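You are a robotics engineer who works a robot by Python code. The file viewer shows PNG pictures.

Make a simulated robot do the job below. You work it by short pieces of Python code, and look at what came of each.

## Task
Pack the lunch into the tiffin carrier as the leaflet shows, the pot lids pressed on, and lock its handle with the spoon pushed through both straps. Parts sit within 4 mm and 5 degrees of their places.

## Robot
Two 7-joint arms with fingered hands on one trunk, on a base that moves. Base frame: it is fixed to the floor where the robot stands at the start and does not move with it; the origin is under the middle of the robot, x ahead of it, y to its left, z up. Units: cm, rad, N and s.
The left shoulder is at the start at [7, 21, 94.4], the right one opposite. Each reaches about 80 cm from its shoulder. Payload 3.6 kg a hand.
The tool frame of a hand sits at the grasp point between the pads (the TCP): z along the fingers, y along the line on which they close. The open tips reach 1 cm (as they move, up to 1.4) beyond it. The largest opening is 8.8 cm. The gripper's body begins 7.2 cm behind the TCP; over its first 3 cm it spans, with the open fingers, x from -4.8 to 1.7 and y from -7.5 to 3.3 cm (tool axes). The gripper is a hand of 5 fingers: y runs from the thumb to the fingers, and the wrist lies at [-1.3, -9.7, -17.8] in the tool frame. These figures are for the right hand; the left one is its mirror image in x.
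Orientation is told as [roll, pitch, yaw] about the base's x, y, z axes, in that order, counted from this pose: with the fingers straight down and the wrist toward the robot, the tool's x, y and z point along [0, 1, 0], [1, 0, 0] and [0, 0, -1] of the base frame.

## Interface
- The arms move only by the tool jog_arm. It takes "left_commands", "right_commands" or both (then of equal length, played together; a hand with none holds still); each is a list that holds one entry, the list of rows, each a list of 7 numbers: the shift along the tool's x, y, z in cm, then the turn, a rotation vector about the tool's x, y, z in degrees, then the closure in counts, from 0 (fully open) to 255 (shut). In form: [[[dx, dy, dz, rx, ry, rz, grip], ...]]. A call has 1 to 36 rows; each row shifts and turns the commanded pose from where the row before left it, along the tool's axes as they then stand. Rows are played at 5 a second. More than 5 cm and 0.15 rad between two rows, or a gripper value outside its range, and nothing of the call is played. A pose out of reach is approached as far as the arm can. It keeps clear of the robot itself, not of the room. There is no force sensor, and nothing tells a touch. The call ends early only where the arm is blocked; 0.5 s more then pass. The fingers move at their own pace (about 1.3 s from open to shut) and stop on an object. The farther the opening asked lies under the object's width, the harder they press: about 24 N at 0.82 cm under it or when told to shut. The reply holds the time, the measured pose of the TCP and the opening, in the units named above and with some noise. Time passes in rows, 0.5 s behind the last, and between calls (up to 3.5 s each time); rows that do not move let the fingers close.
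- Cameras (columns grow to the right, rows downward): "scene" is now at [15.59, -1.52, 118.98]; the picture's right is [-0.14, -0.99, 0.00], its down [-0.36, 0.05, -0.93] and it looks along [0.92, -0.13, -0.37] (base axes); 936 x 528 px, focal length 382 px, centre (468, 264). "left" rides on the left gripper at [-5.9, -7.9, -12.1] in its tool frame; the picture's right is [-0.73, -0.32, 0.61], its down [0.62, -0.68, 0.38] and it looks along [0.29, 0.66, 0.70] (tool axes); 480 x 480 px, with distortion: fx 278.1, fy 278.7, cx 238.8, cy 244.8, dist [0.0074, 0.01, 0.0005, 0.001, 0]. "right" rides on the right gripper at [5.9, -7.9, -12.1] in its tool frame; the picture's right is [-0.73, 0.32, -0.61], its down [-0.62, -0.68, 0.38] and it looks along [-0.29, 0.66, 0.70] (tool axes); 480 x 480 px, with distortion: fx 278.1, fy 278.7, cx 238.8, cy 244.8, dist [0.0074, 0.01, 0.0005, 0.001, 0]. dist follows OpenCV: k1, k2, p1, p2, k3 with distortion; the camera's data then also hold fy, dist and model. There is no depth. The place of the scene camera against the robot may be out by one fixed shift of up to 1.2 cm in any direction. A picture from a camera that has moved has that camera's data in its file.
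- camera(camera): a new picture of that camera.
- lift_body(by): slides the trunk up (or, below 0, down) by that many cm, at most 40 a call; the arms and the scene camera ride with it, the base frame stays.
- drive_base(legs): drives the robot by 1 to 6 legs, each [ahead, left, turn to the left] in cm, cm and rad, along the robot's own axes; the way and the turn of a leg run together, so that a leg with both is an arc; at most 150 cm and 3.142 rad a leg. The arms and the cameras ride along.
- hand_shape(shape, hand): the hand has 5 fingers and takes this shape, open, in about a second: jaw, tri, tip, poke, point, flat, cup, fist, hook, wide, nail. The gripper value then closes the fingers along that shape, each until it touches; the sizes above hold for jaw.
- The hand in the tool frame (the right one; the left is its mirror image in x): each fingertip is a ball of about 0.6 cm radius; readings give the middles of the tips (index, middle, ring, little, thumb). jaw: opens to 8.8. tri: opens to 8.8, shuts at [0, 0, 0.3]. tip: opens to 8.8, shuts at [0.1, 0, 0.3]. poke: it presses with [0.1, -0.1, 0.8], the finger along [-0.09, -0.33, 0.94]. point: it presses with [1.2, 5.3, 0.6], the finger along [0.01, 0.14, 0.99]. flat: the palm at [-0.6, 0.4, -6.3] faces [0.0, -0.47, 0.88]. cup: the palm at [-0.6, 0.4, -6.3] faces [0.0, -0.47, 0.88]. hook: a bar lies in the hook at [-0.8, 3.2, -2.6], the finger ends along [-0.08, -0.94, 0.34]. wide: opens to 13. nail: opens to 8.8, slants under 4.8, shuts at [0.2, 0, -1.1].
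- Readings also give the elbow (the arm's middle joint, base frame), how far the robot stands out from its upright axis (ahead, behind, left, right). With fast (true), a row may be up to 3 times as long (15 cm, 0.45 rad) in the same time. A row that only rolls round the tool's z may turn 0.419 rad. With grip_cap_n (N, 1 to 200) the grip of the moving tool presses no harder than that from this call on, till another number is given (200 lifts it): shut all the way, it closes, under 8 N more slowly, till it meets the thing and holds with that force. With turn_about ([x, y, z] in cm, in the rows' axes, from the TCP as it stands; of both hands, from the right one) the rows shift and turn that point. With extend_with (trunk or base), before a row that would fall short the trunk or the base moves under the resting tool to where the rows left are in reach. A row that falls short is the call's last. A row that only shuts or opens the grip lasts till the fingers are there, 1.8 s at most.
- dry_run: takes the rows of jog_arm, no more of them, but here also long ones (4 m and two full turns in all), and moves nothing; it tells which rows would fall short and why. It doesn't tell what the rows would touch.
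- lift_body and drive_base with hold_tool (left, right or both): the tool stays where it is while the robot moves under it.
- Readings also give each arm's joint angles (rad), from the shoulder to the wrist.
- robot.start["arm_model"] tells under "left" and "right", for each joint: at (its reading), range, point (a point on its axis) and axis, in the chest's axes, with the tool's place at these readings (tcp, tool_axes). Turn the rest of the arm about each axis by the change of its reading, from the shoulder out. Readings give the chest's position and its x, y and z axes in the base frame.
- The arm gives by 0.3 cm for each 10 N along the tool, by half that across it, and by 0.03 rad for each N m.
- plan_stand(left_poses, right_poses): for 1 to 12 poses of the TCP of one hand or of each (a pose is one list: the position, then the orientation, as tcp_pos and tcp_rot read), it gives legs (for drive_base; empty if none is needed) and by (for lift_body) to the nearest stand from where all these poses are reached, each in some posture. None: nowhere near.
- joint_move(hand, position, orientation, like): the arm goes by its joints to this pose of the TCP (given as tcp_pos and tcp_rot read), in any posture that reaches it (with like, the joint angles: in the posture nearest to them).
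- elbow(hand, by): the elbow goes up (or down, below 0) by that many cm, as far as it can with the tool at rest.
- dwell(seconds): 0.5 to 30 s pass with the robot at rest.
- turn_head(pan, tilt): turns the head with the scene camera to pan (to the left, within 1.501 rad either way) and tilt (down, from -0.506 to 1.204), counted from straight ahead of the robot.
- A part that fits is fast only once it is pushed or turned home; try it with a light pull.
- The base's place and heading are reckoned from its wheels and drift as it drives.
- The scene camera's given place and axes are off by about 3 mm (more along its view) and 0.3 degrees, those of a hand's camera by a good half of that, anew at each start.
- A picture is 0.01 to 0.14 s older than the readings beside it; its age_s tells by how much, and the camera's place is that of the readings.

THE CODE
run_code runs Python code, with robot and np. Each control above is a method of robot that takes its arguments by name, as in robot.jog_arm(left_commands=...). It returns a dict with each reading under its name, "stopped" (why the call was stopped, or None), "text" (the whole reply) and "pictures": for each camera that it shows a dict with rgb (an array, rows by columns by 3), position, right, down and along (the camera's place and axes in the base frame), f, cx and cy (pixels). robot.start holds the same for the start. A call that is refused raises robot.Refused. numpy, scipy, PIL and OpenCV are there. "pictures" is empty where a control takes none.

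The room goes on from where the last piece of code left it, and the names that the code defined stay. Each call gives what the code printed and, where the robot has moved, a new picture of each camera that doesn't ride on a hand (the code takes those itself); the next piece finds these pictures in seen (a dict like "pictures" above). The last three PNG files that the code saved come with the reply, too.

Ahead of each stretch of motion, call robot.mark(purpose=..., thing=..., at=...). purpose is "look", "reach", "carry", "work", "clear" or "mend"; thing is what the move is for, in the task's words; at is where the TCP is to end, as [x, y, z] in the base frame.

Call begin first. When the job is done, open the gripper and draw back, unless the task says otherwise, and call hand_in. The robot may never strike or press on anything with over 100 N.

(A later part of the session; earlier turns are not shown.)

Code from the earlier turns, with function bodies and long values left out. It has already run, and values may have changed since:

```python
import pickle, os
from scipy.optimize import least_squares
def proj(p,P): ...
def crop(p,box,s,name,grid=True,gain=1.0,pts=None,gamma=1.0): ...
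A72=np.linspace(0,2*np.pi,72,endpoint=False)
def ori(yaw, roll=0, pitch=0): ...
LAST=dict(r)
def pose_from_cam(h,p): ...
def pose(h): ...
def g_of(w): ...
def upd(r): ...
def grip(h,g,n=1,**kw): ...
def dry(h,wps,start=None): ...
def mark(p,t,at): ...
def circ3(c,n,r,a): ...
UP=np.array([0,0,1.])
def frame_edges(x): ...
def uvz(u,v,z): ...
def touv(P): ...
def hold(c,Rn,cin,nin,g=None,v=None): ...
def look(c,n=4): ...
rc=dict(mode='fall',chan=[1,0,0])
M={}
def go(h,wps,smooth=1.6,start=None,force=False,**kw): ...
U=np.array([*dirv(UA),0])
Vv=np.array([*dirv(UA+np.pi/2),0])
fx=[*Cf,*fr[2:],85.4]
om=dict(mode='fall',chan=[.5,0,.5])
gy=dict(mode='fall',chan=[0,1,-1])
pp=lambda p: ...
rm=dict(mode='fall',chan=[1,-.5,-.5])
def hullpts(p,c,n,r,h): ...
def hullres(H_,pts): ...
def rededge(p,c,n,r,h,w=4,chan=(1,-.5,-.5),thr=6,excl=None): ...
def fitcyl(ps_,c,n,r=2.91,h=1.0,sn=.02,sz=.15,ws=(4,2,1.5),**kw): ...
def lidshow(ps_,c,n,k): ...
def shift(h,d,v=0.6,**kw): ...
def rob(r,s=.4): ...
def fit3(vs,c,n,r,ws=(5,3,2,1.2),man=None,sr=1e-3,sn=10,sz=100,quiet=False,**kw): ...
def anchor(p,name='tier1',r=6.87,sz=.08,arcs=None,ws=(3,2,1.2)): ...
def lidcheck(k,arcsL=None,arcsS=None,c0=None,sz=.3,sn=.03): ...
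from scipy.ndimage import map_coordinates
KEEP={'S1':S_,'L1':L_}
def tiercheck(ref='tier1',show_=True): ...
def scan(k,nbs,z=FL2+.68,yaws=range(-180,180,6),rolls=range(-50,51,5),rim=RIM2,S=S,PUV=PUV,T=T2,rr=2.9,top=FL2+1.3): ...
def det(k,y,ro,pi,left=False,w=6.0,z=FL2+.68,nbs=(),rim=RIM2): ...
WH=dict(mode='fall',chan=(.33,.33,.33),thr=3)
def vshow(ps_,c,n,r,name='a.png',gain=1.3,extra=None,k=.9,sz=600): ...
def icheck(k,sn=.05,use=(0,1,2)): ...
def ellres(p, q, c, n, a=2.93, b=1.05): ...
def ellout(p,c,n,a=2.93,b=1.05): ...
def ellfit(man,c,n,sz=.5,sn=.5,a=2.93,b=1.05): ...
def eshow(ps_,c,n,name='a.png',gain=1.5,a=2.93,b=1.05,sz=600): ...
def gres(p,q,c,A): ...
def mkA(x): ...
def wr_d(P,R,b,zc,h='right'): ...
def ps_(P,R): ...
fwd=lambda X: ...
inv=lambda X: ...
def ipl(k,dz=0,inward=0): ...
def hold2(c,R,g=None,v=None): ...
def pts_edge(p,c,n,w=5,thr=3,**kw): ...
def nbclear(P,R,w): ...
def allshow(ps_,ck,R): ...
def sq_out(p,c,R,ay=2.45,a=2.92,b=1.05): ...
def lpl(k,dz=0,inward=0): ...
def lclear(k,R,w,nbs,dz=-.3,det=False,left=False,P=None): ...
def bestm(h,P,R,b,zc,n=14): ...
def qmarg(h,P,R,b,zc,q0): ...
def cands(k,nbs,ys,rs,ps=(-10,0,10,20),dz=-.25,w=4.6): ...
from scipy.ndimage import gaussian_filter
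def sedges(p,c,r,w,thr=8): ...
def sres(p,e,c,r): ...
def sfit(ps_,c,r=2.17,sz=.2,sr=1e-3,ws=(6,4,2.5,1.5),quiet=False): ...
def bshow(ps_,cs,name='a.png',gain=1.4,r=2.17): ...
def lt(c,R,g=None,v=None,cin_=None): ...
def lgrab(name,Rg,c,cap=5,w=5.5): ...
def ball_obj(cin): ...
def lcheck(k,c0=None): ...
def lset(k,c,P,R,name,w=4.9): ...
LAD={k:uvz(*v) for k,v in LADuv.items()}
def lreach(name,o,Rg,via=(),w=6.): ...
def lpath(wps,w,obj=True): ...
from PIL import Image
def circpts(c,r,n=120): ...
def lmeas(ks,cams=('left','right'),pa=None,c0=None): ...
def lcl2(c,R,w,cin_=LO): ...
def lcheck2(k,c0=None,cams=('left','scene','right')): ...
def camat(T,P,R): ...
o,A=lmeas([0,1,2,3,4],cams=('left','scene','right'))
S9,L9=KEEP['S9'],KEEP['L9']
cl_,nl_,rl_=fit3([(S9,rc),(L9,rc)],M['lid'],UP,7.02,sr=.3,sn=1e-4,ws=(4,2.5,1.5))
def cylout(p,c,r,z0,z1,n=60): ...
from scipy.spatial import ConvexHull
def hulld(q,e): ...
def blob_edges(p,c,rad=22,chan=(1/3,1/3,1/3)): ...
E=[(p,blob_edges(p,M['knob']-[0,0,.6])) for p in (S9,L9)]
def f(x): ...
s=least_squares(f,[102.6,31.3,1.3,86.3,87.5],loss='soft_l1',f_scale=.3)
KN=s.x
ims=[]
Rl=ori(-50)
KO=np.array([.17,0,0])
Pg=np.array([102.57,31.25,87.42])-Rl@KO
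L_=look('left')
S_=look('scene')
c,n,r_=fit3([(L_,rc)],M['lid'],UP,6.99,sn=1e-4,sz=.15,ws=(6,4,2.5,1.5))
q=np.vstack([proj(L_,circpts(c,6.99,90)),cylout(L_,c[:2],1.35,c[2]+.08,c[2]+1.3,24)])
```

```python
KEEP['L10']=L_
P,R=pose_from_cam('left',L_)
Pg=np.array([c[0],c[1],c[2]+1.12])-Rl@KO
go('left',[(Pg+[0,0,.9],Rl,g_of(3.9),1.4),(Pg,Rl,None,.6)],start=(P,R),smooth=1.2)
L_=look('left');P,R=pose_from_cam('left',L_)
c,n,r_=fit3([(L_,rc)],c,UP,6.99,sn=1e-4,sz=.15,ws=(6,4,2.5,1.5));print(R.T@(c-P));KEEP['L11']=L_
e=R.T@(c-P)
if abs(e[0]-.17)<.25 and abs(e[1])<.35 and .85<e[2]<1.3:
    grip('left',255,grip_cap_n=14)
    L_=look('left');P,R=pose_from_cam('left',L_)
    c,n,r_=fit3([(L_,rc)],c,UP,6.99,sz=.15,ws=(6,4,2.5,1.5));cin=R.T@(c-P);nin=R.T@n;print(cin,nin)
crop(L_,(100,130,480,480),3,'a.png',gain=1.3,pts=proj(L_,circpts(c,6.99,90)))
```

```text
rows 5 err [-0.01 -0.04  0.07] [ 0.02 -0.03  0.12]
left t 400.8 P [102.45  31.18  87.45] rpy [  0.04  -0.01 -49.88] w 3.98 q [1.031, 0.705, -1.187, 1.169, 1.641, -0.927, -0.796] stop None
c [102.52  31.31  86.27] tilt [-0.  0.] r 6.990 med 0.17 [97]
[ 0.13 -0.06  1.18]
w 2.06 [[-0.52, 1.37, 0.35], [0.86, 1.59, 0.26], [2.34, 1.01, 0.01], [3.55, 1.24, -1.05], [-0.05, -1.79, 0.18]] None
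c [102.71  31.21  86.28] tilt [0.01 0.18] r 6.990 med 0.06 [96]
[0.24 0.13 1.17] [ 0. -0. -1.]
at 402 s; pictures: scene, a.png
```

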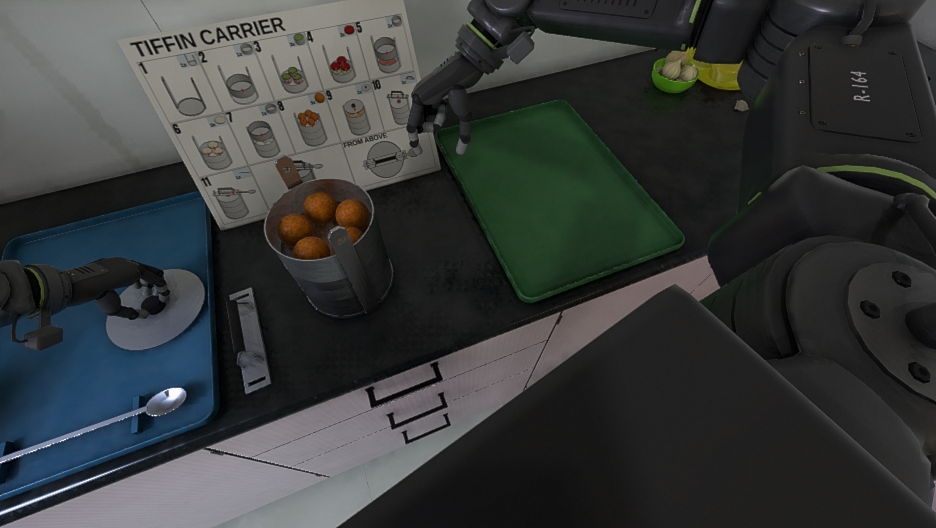

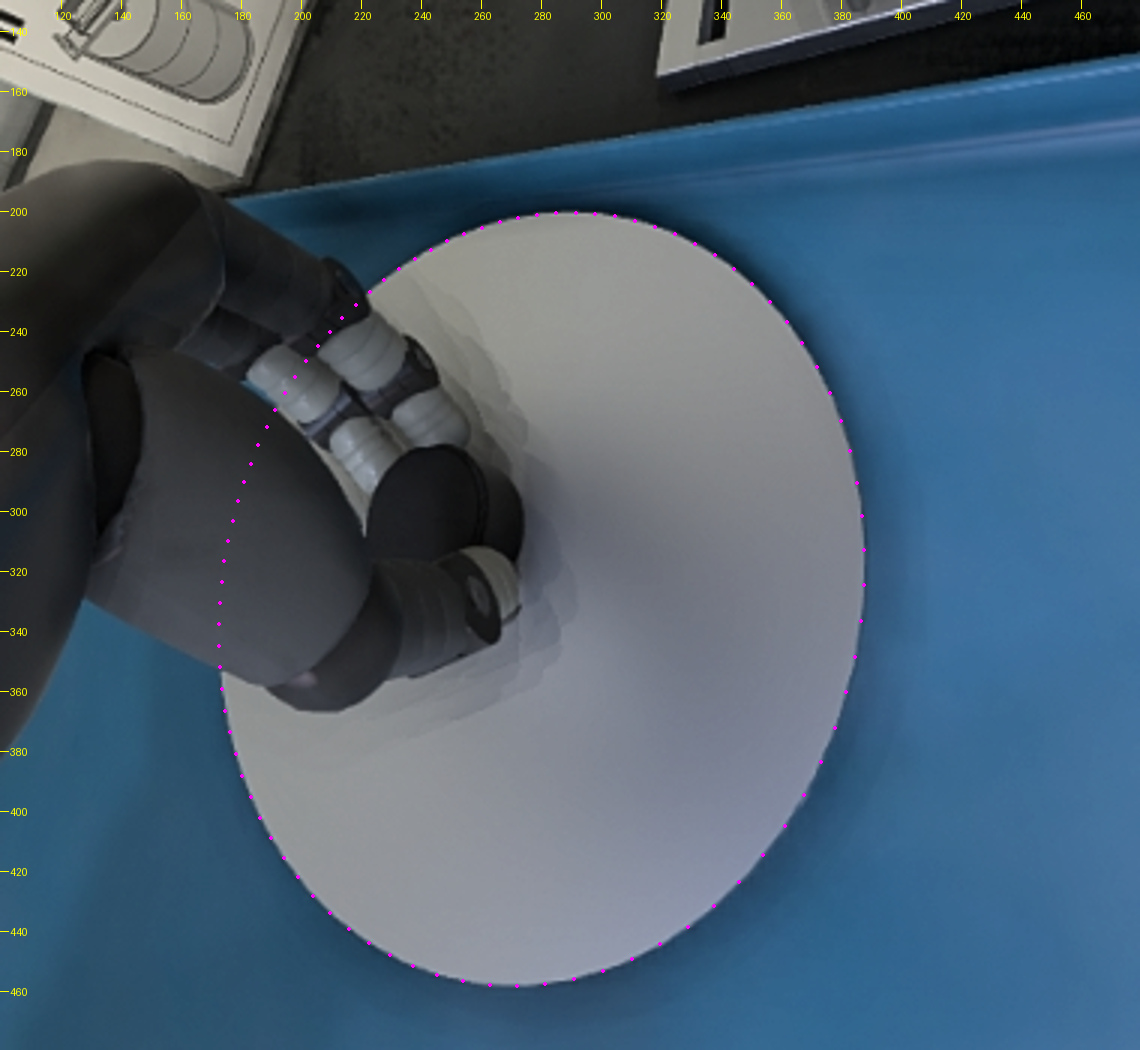

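```python
mark('carry','lid',uvz(-.1,0,102.9))
go('left',[(P+[0,0,2.5],R,None,1.1)],start=(P,R),smooth=1.2)
L_=look('left');P,R=pose_from_cam('left',L_)
c,n,r_=fit3([(L_,rc)],P+R@cin,R@nin,6.99,ws=(6,4,2.5,1.5));print(R.T@(c-P),R.T@n,cin,nin)
crop(L_,(100,130,480,480),2,'a.png',gain=1.3,pts=proj(L_,circ3(c,n,6.99,A72)))
```

```text
rows 4 err [ 0.21 -0.1   0.03] [ 0.11  0.07 -0.12]
left t 403.6 P [102.65  31.06  89.98] rpy [  0.07   0.09 -49.99] w 1.9 q [1.065, 0.731, -1.178, 1.227, 1.627, -0.963, -0.74] stop None
c [102.86  31.17  88.78] tilt [0.67 0.3 ] r 6.990 med 0.08 [97]
[0.23 0.06 1.2 ] [ 0.01  0.   -1.  ] [0.24 0.13 1.17] [ 0. -0. -1.]
at 404 s; pictures: scene, a.png
```

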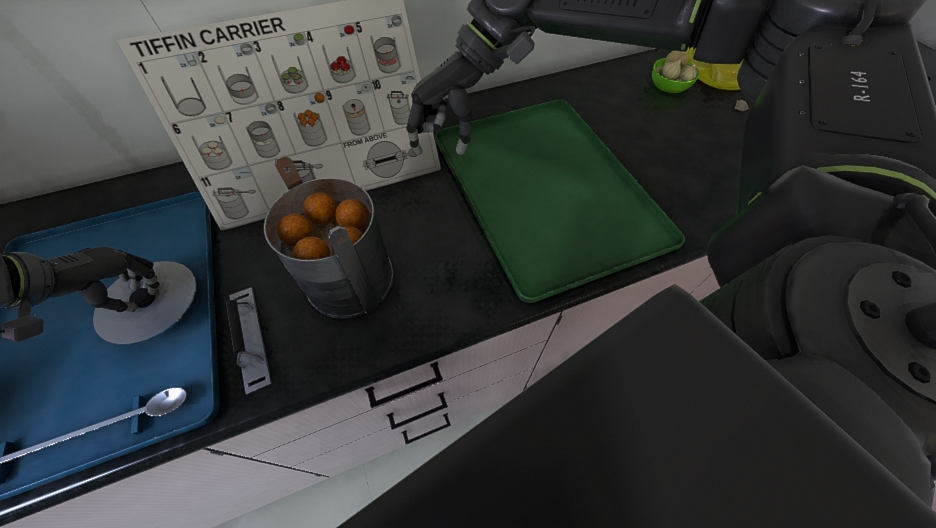

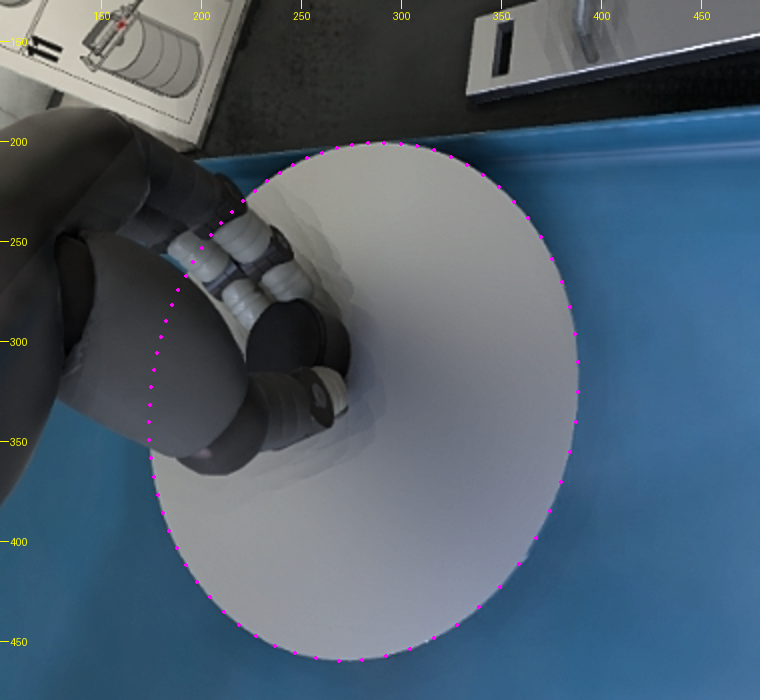

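```python
cin=R.T@(c-P);nin=R.T@n
w=[hold(uvz(7,23,98),Rl,cin,nin,None,3.5),hold(uvz(.5,17,103.5),Rl,cin,nin,None,3.5),hold(uvz(-.05,10,103.4),Rl,cin,nin,None,3),hold(uvz(-.05,4.5,103.1),Rl,cin,nin,None,1.8)]
go('left',w,start=(P,R))
def lidcheck(r=6.99,hint=None):
    P,R=pose('left');L_=look('left',6);S_=look('scene',6);R_=look('right',6)
    c,n,r_=fit3([(L_,dict(mode='abs'))],P+R@cin,R@nin,r,ws=(3,2,1.2));print('L uv',touv(c),'in hand',R.T@(c-P),R.T@n)
    return c,n,(L_,S_,R_),P,R
c,n,V,P,R=lidcheck()
def show3(V,pts,name='a.png',k=.62,gain=1.5,sz=640,ctr=None):
    ims=[]
    for p in V:
        q=proj(p,pts);qq=q if ctr is None else proj(p,ctr);u0,v0=((qq.max(0)+qq.min(0))/2).astype(int);hw=int(max(np.ptp(qq,axis=0))*k)
        crop(p,(u0-hw,v0-hw,u0+hw,v0+hw),sz/(2*hw)+1e-6,'t.png',gain=gain,pts=q);ims.append(np.array(Image.open('t.png'))[:sz,:sz])
    os.remove('t.png');Image.fromarray(np.hstack(ims)).save(name)
show3(V,np.vstack([circ3(c,n,6.99,A72),circpts(M['tier3'],6.87,36),uvz(7.4,0,106.2),uvz(-7.4,0,106.2)]))
print(fx)
```

```text
rows 14 err [-0.02  0.15  0.08] [-0.18  0.06 -0.07]
left t 407.7 P [ 94.3    6.8  104.38] rpy [  0.61  -0.22 -50.07] w 1.92 q [1.328, 0.527, -1.293, 1.892, 1.216, -1.159, 0.305] stop None
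c [ 94.54   6.93 103.18] tilt [0.44 0.33] r 6.990 med 0.14 [90]
L uv [ -0.01   4.66 103.18] in hand [0.26 0.05 1.2 ] [ 0.02  0.   -1.  ]
[np.float64(95.61157226854071), np.float64(2.393105923306207), np.float64(0.2290699866544369), np.float64(7.245335604129998), np.float64(0.3855549450268149), np.float64(2.1664502955616927), np.float64(106.2), np.float64(104.24001558976806), np.float64(0.8025987564778544), np.float64(0.8680050737490277), 85.4]
at 408 s; pictures: scene, a.png
```

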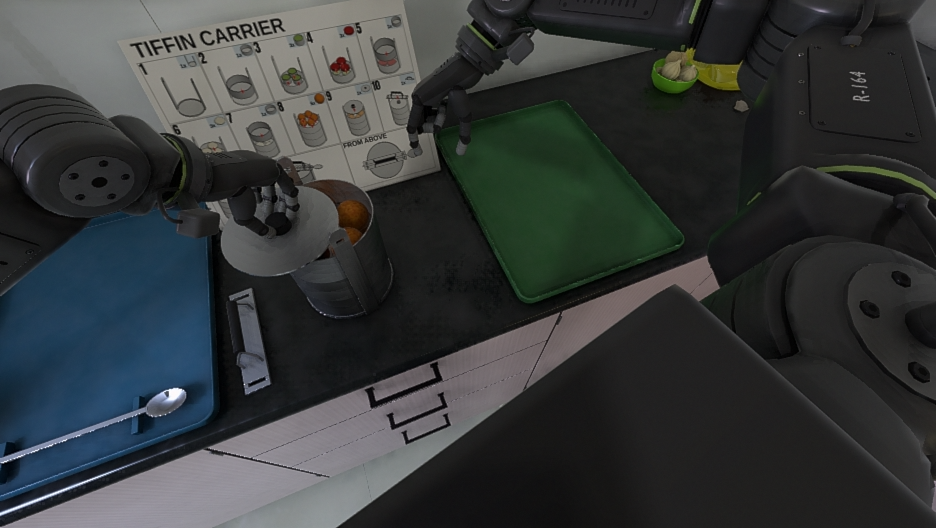

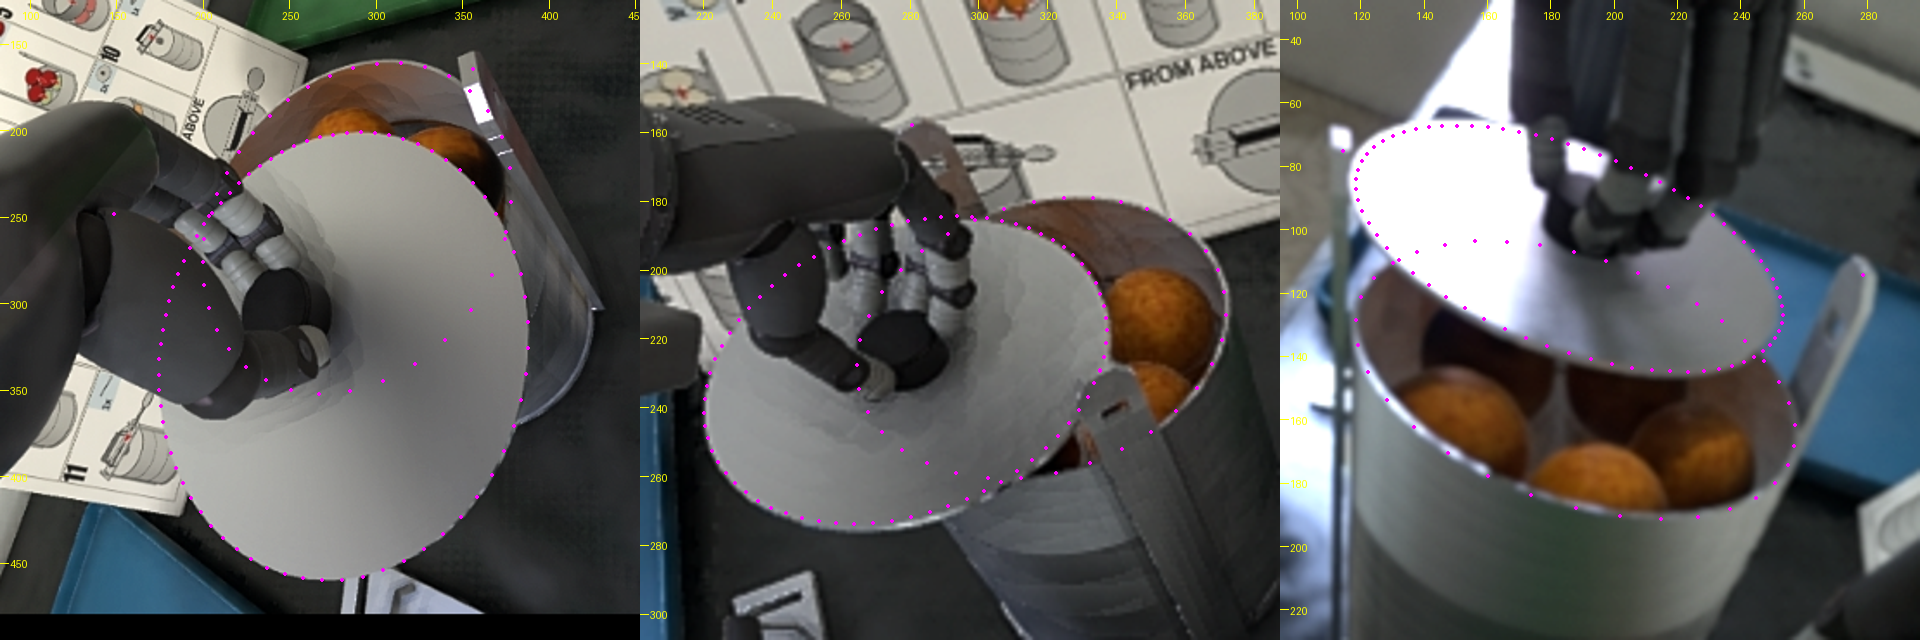

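```python
def fe_pts(step=.35,zmin=100):
    out=[]
    for a,b_ in frame_edges(fx):
        n_=max(2,int(np.linalg.norm(a-b_)/step)+1);out.append(np.linspace(a,b_,n_))
    o=np.vstack(out);return o[o[:,2]>zmin]
def sameas(p,ref):
    q=dict(ref);q['rgb']=p['rgb'];return q
L_,S_,R_=V
R2=sameas(R_,KEEP['R9'])
print('raw shift R',R_['position']-KEEP['R9']['position'],'S',S_['position']-KEEP['S9']['position'])
La=anchor(L_,'tier3',arcs=[(215,330)],sz=.02);Sa=anchor(S_,'tier3',arcs=[(200,360)],sz=.02);Ra=anchor(R2,'tier3',arcs=[(170,360)],sz=.02);print()
for nm,p in (('L',La),('S',Sa),('R',Ra)):
    c_,n_,_=fit3([(p,dict(mode='abs'))],c,n,6.99,sn=1e-4,sz=.03,ws=(3,2,1.2),quiet=True);print(nm,touv(c_))
c3,n3,_=fit3([(p,dict(mode='abs')) for p in (La,Sa,Ra)],c,n,6.99,ws=(3,2,1.2));print(touv(c3))
show3((La,Sa,Ra),np.vstack([circ3(c3,n3,6.99,A72),circpts(M['tier3'],6.87,36),fe_pts(.6)]))
```

```text
raw shift R [ 0.15 -0.34  0.24] S [-0.08 -0.09  0.28]
anchor [-0.21  0.16 -0.  ] anchor [-0.12  0.12 -0.  ] anchor [ 0.06 -0.12 -0.  ] 
L [ -0.18   4.87 103.18]
S [ -0.35   4.84 103.19]
R [ -0.16   4.48 103.17]
c [ 94.37   7.04 103.07] tilt [0.03 0.29] r 6.990 med 0.27 [65, 78, 93]
[ -0.16   4.81 103.07]
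at 408 s; pictures: a.png
```

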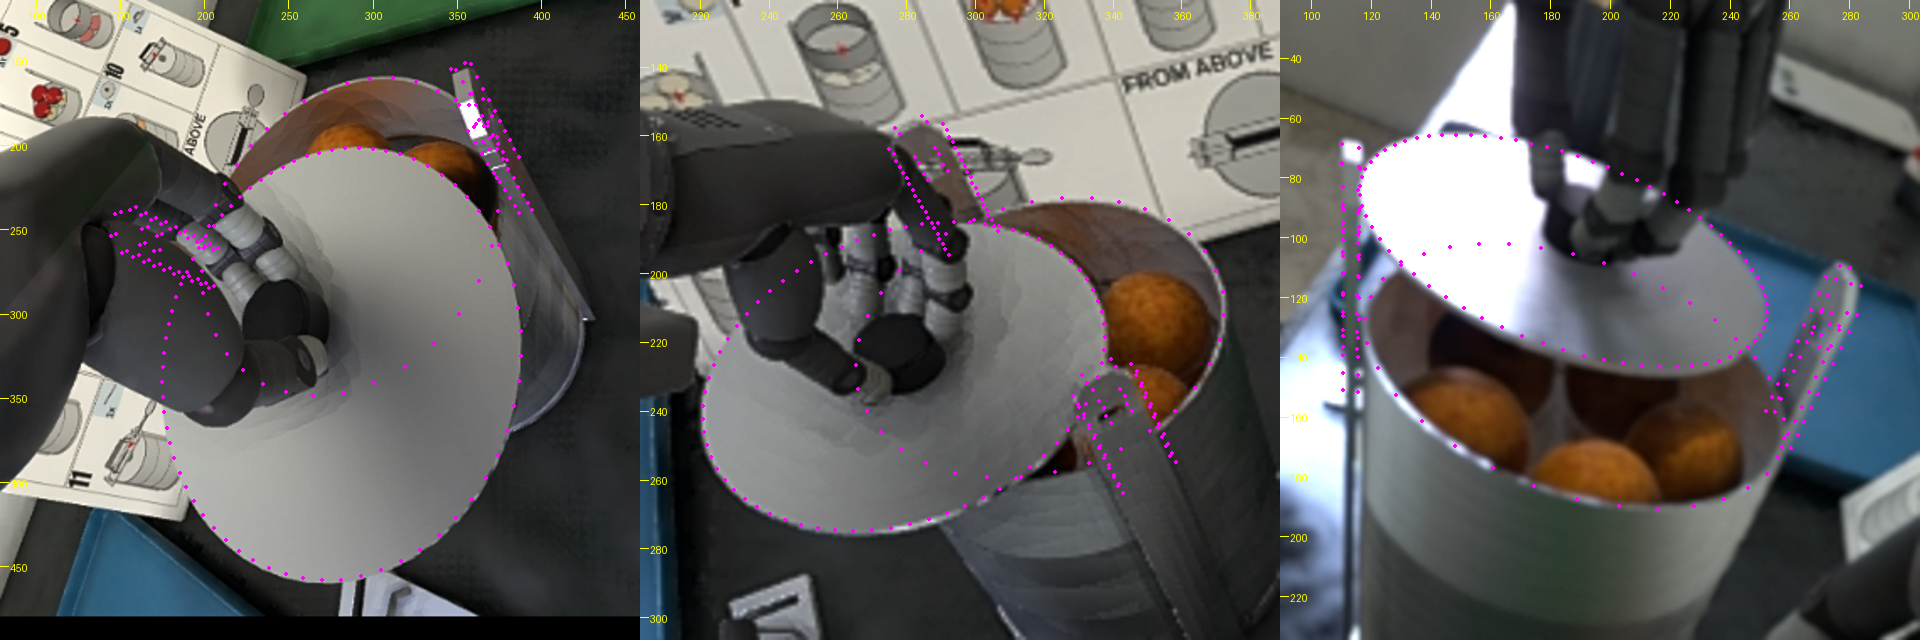

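```python
d=.12*U-4.72*Vv
go('left',[(P+.12*U-1.2*Vv,R,None,1.),(P+d+[0,0,-.25],R,None,.9)],start=(P,R),smooth=1.2)
c,n,V,P,R=lidcheck()
L_,S_,R_=V;R2=sameas(R_,Ra);S2=S_
show3((L_,S_,R2),np.vstack([circ3(c,n,6.99,A72),circpts(M['tier3'],6.87,36),fe_pts(.6)]))
show3((L_,S_,R2),np.zeros((1,3)),'b.png',ctr=np.vstack([circ3(c,n,6.99,A72),fe_pts(.6)]),k=.55)
```

```text
rows 7 err [-0.29 -0.13 -0.17] [0.   0.05 0.04]
left t 409.6 P [ 95.2    2.1  103.96] rpy [  0.58  -0.18 -50.04] w 1.92 q [1.335, 0.382, -1.314, 1.794, 1.162, -1.168, 0.354] stop None
c [ 95.45   2.22 102.75] tilt [0.51 0.23] r 6.990 med 0.11 [86]
L uv [ -0.2   -0.13 102.75] in hand [0.26 0.06 1.21] [ 0.02  0.01 -1.  ]
at 410 s; pictures: scene, a.png, b.png
```

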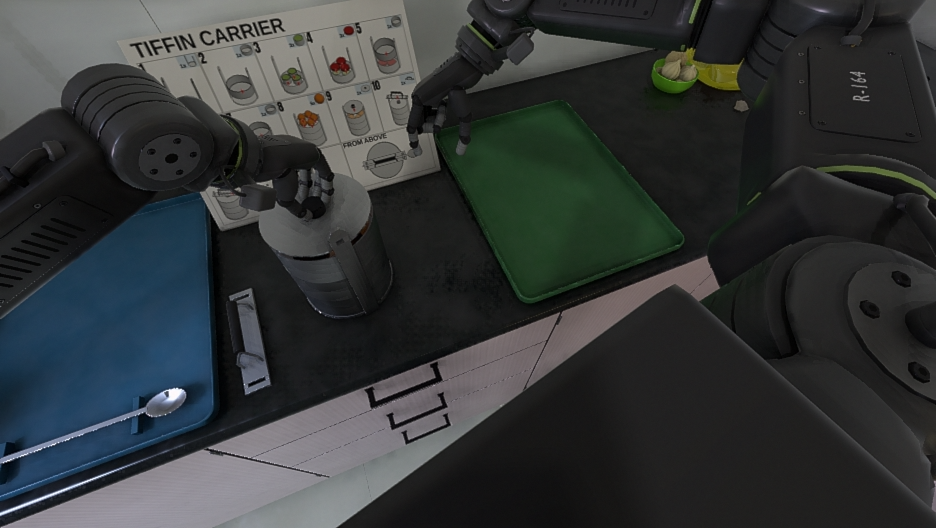

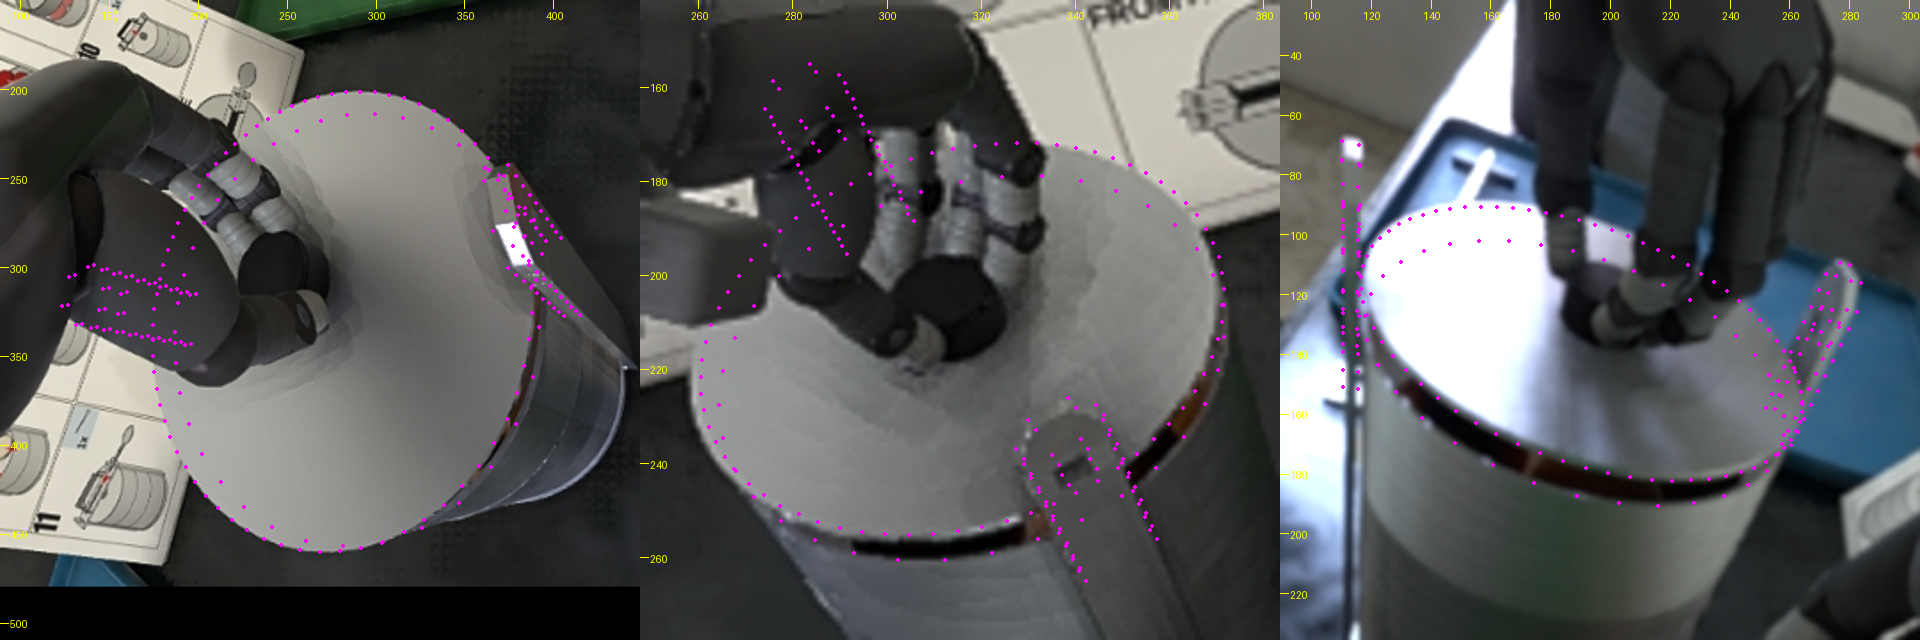

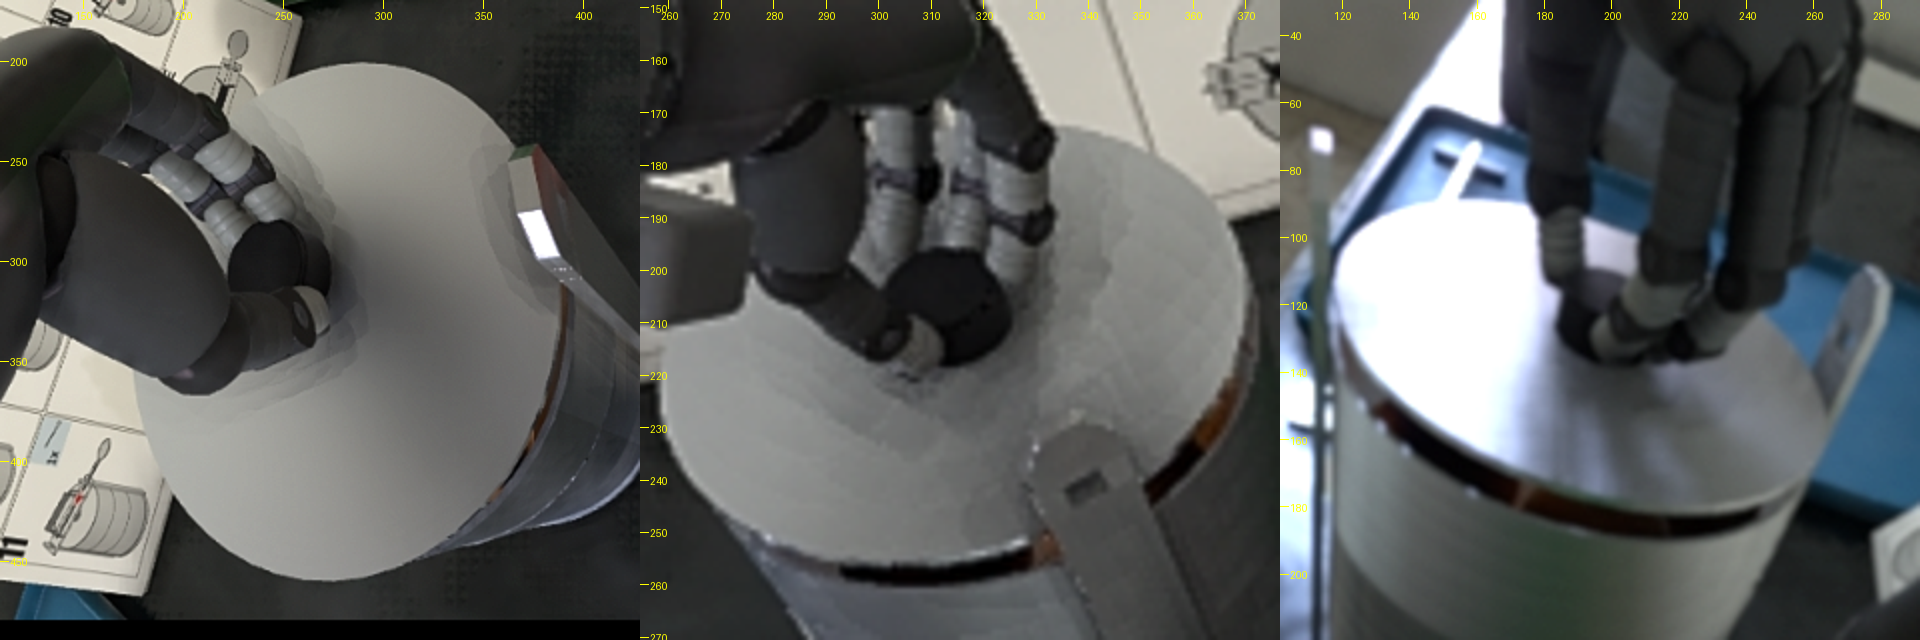

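```python
def match_anchor(p,ref,pts,hw=7,sig=.8,prior=.3,quiet=False):
    # shift camera p (keeping its axes) so that patches round the 3D points pts look as in ref
    g0=gaussian_filter(ref['rgb'].astype(float).mean(2),sig);g1=gaussian_filter(p['rgb'].astype(float).mean(2),sig)
    o=np.mgrid[-hw:hw+1,-hw:hw+1].reshape(2,-1).T.astype(float);q0=proj(ref,pts)
    def pt(g,q):
        v=map_coordinates(g,[q[1]+o[:,0],q[0]+o[:,1]],order=1,mode='nearest');v=v-v.mean();return v/(np.linalg.norm(v)/np.sqrt(len(v))+3)
    T=[pt(g0,q) for q in q0]
    def f(x):
        q=dict(p);q['position']=p['position']+x
        return np.concatenate([(pt(g1,a)-t)*3 for a,t in zip(proj(q,pts),T)]+[x/prior])
    best=min((least_squares(f,x0,loss='soft_l1',diff_step=None,x_scale=.1) for x0 in (np.zeros(3),ref['position']-p['position'],np.array([.1,.1,0]),np.array([-.1,-.1,0]))),key=lambda s:s.cost)
    q=dict(p);q['position']=p['position']+best.x
    if not quiet:print('match',best.x,'res %.2f'%np.median(abs(best.fun)))
    return q
PS=np.array([uvz(-7.6,0,99),uvz(-7.6,1.1,96),uvz(-7.6,-1.1,96),uvz(-7.6,0,92),uvz(-7.6,0,86),uvz(0,-7,96.4),uvz(-2,-6.8,91.3),uvz(-3,6.4,96.4),uvz(-5,5,86),uvz(-3,-6.5,86)])
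Sa=match_anchor(S_,KEEP['S9'],PS)
PR=np.array([uvz(7.4,0,105.9),uvz(7.4,0,104.5),uvz(-7.4,-1,105.8),uvz(-7.4,-1,99),uvz(-7.4,-1,95),uvz(-4,-6,86),uvz(0,-7.2,86),uvz(5,-5,86),uvz(6,-3.5,96.4)])
Ra=match_anchor(sameas(R_,KEEP['R9']),KEEP['R9'],PR)
for nm,p in (('S',Sa),('R',Ra)):
    c_,n_,_=fit3([(p,dict(mode='abs'))],c,n,6.99,sn=1e-4,sz=.03,ws=(3,2,1.2),quiet=True);print(nm,touv(c_))
c3,n3,_=fit3([(p,dict(mode='abs')) for p in (Sa,Ra)],c,n,6.99,sr=.1,ws=(3,2,1.2));print(touv(c3))
show3((Sa,Ra),np.vstack([circ3(c3,n3,6.99,A72),circpts(M['tier3'],6.87,36),fe_pts(.6)]),sz=900)
```

```text
match [ 0.04 -0.01  0.13] res 0.21
match [ 0.07 -0.11  0.03] res 0.24
S [ -0.06   0.07 102.76]
R [ -0.11   0.2  102.76]
c [ 95.54   2.44 102.84] tilt [0.61 0.2 ] r 7.030 med 0.17 [87, 82]
[ -0.06   0.07 102.84]
at 410 s; pictures: a.png
```

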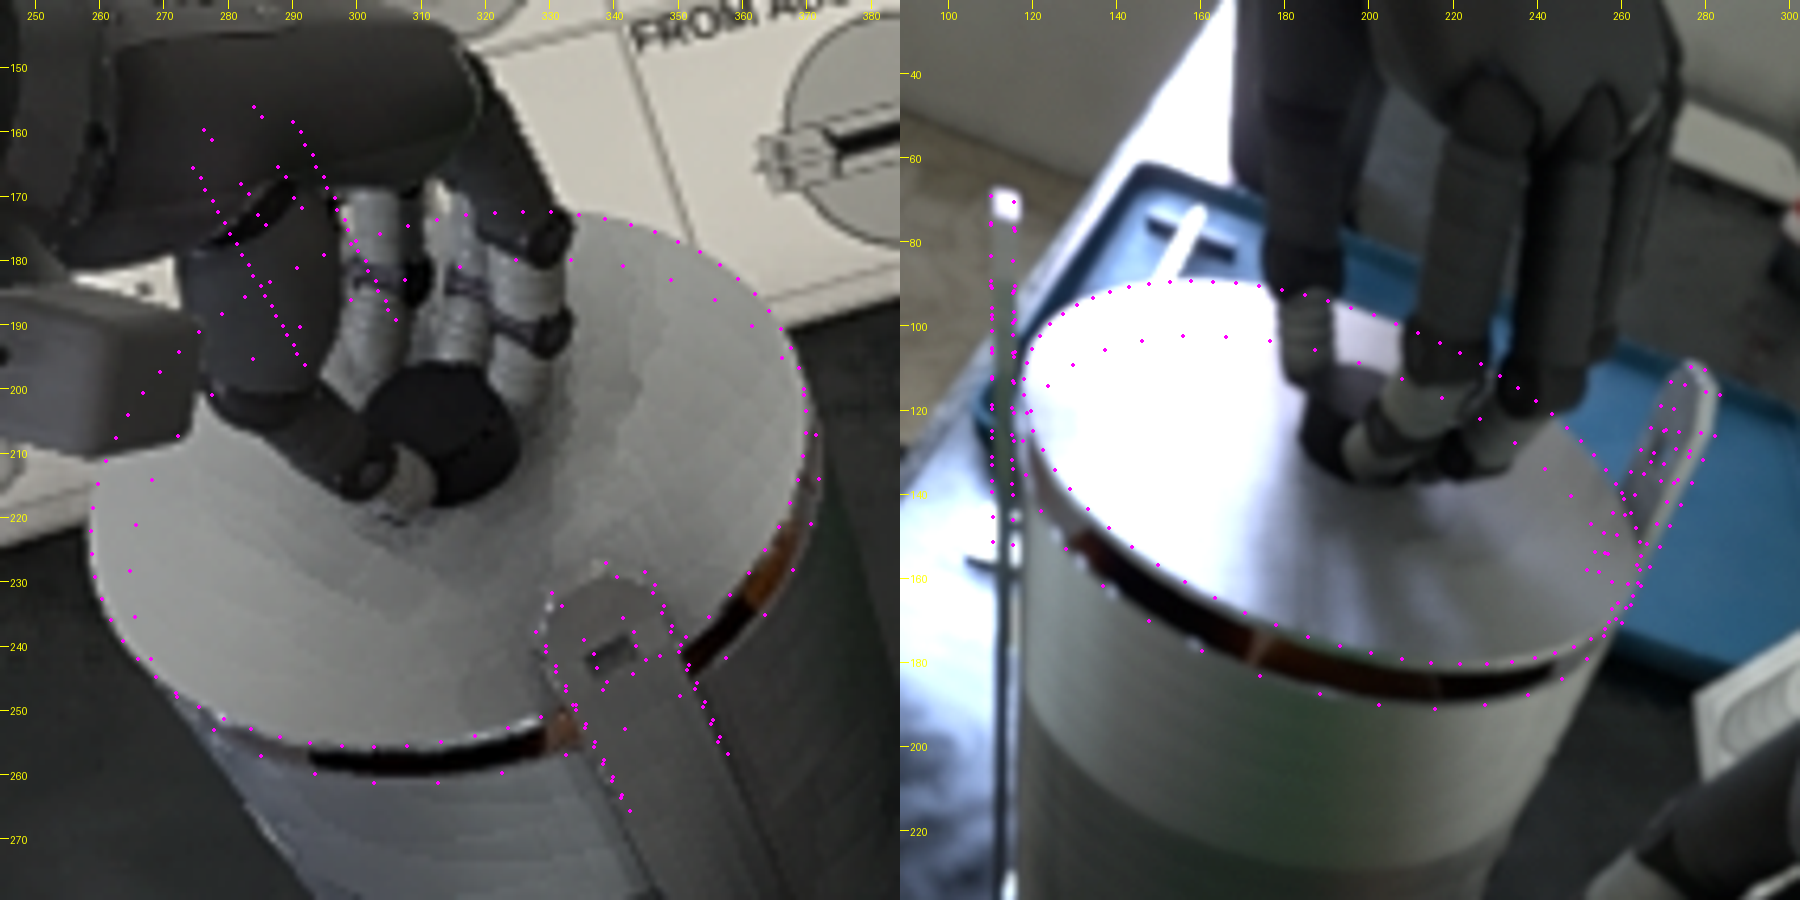

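```python
d=-.05*U-.02*Vv+[0,0,-1.2]
go('left',[(P+d,R,None,.35)],start=(P,R),smooth=1.)
def lidcheck2():
    c,n,V,P,R=lidcheck();L_,S_,R_=V
    Sa=match_anchor(S_,KEEP['S9'],PS);Ra=match_anchor(sameas(R_,KEEP['R9']),KEEP['R9'],PR)
    c3,n3,_=fit3([(p,dict(mode='abs')) for p in (Sa,Ra)],c,n,7.02,ws=(3,2,1.2));print(touv(c3))
    show3((L_,Sa,Ra),circ3(c3,n3,7.02,A72[::3]),ctr=np.vstack([circ3(c,n,6.99,A72),fe_pts(.6)]),k=.55)
    return c3,n3,(L_,Sa,Ra),P,R
c,n,V,P,R=lidcheck2()
```

```text
rows 5 err [0.06 0.04 0.3 ] [-0.06 -0.12 -0.09]
left t 410.7 P [ 95.21   2.11 103.06] rpy [  0.63  -0.3  -50.12] w 1.87 q [1.316, 0.38, -1.325, 1.791, 1.141, -1.152, 0.353] stop None
c [ 95.43   2.25 101.85] tilt [0.21 0.37] r 6.990 med 0.12 [86]
L uv [ -0.21  -0.1  101.85] in hand [0.25 0.03 1.22] [ 0.02  0.   -1.  ]
match [ 0.11 -0.01 -0.04] res 0.20
match [ 0.07 -0.12  0.04] res 0.25
c [ 95.46   2.32 101.87] tilt [0.67 0.75] r 7.020 med 0.18 [92, 93]
[ -0.17  -0.04 101.87]
at 411 s; pictures: scene, a.png
```

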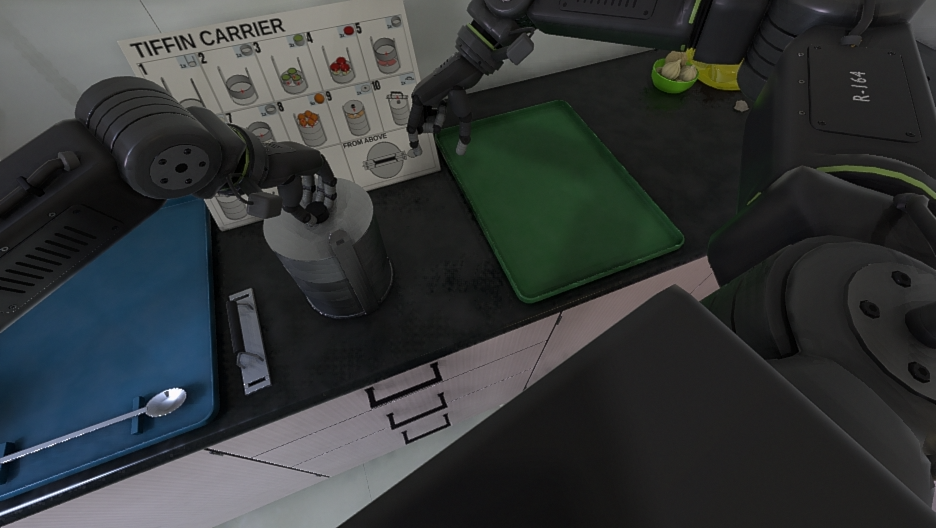

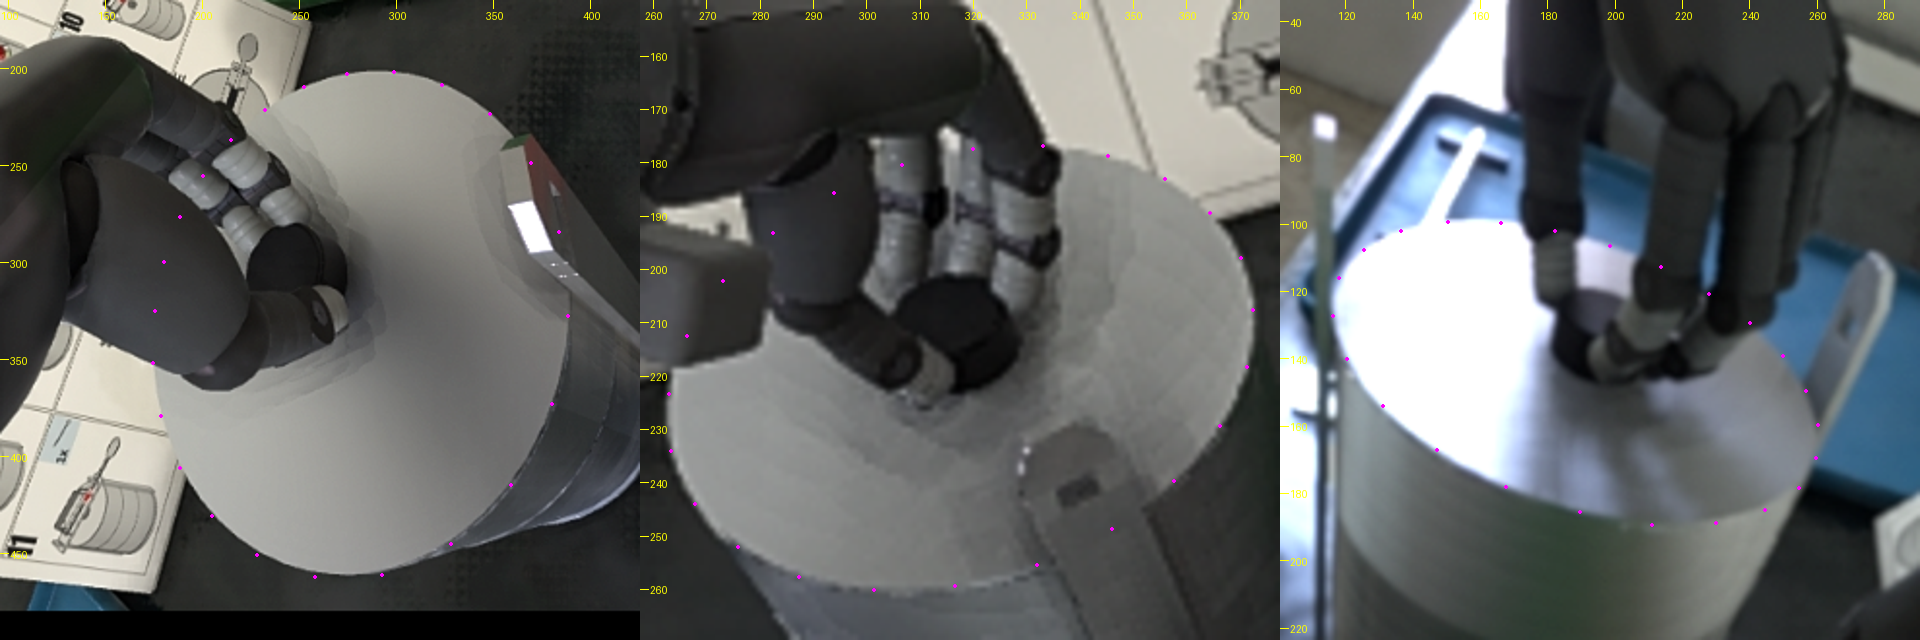

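```python
mark('work','lid',P-[0,0,.3])
r=upd(robot.jog_arm(left_commands=[[[0,0,.2,0,0,0,255],[0,0,.2,0,0,0,255]]]))
c,n,V,P,R=lidcheck2();print(P)
show3(V,np.zeros((1,3)),'b.png',ctr=circ3(c,n,6.99,A72),k=.55,gain=1.0)
```

```text
c [ 95.42   2.23 101.78] tilt [0.17 0.12] r 6.990 med 0.11 [77]
L uv [ -0.23  -0.12 101.78] in hand [ 0.29 -0.    1.08] [ 0.02  0.01 -1.  ]
match [ 0.18 -0.01 -0.11] res 0.30
match [ 0.02 -0.09  0.03] res 0.20
c [ 95.49   2.32 101.78] tilt [0.49 0.43] r 7.020 med 0.21 [90, 83]
[ -0.14  -0.05 101.78]
[ 95.18   2.03 102.86]
at 411 s; pictures: scene, a.png, b.png
```

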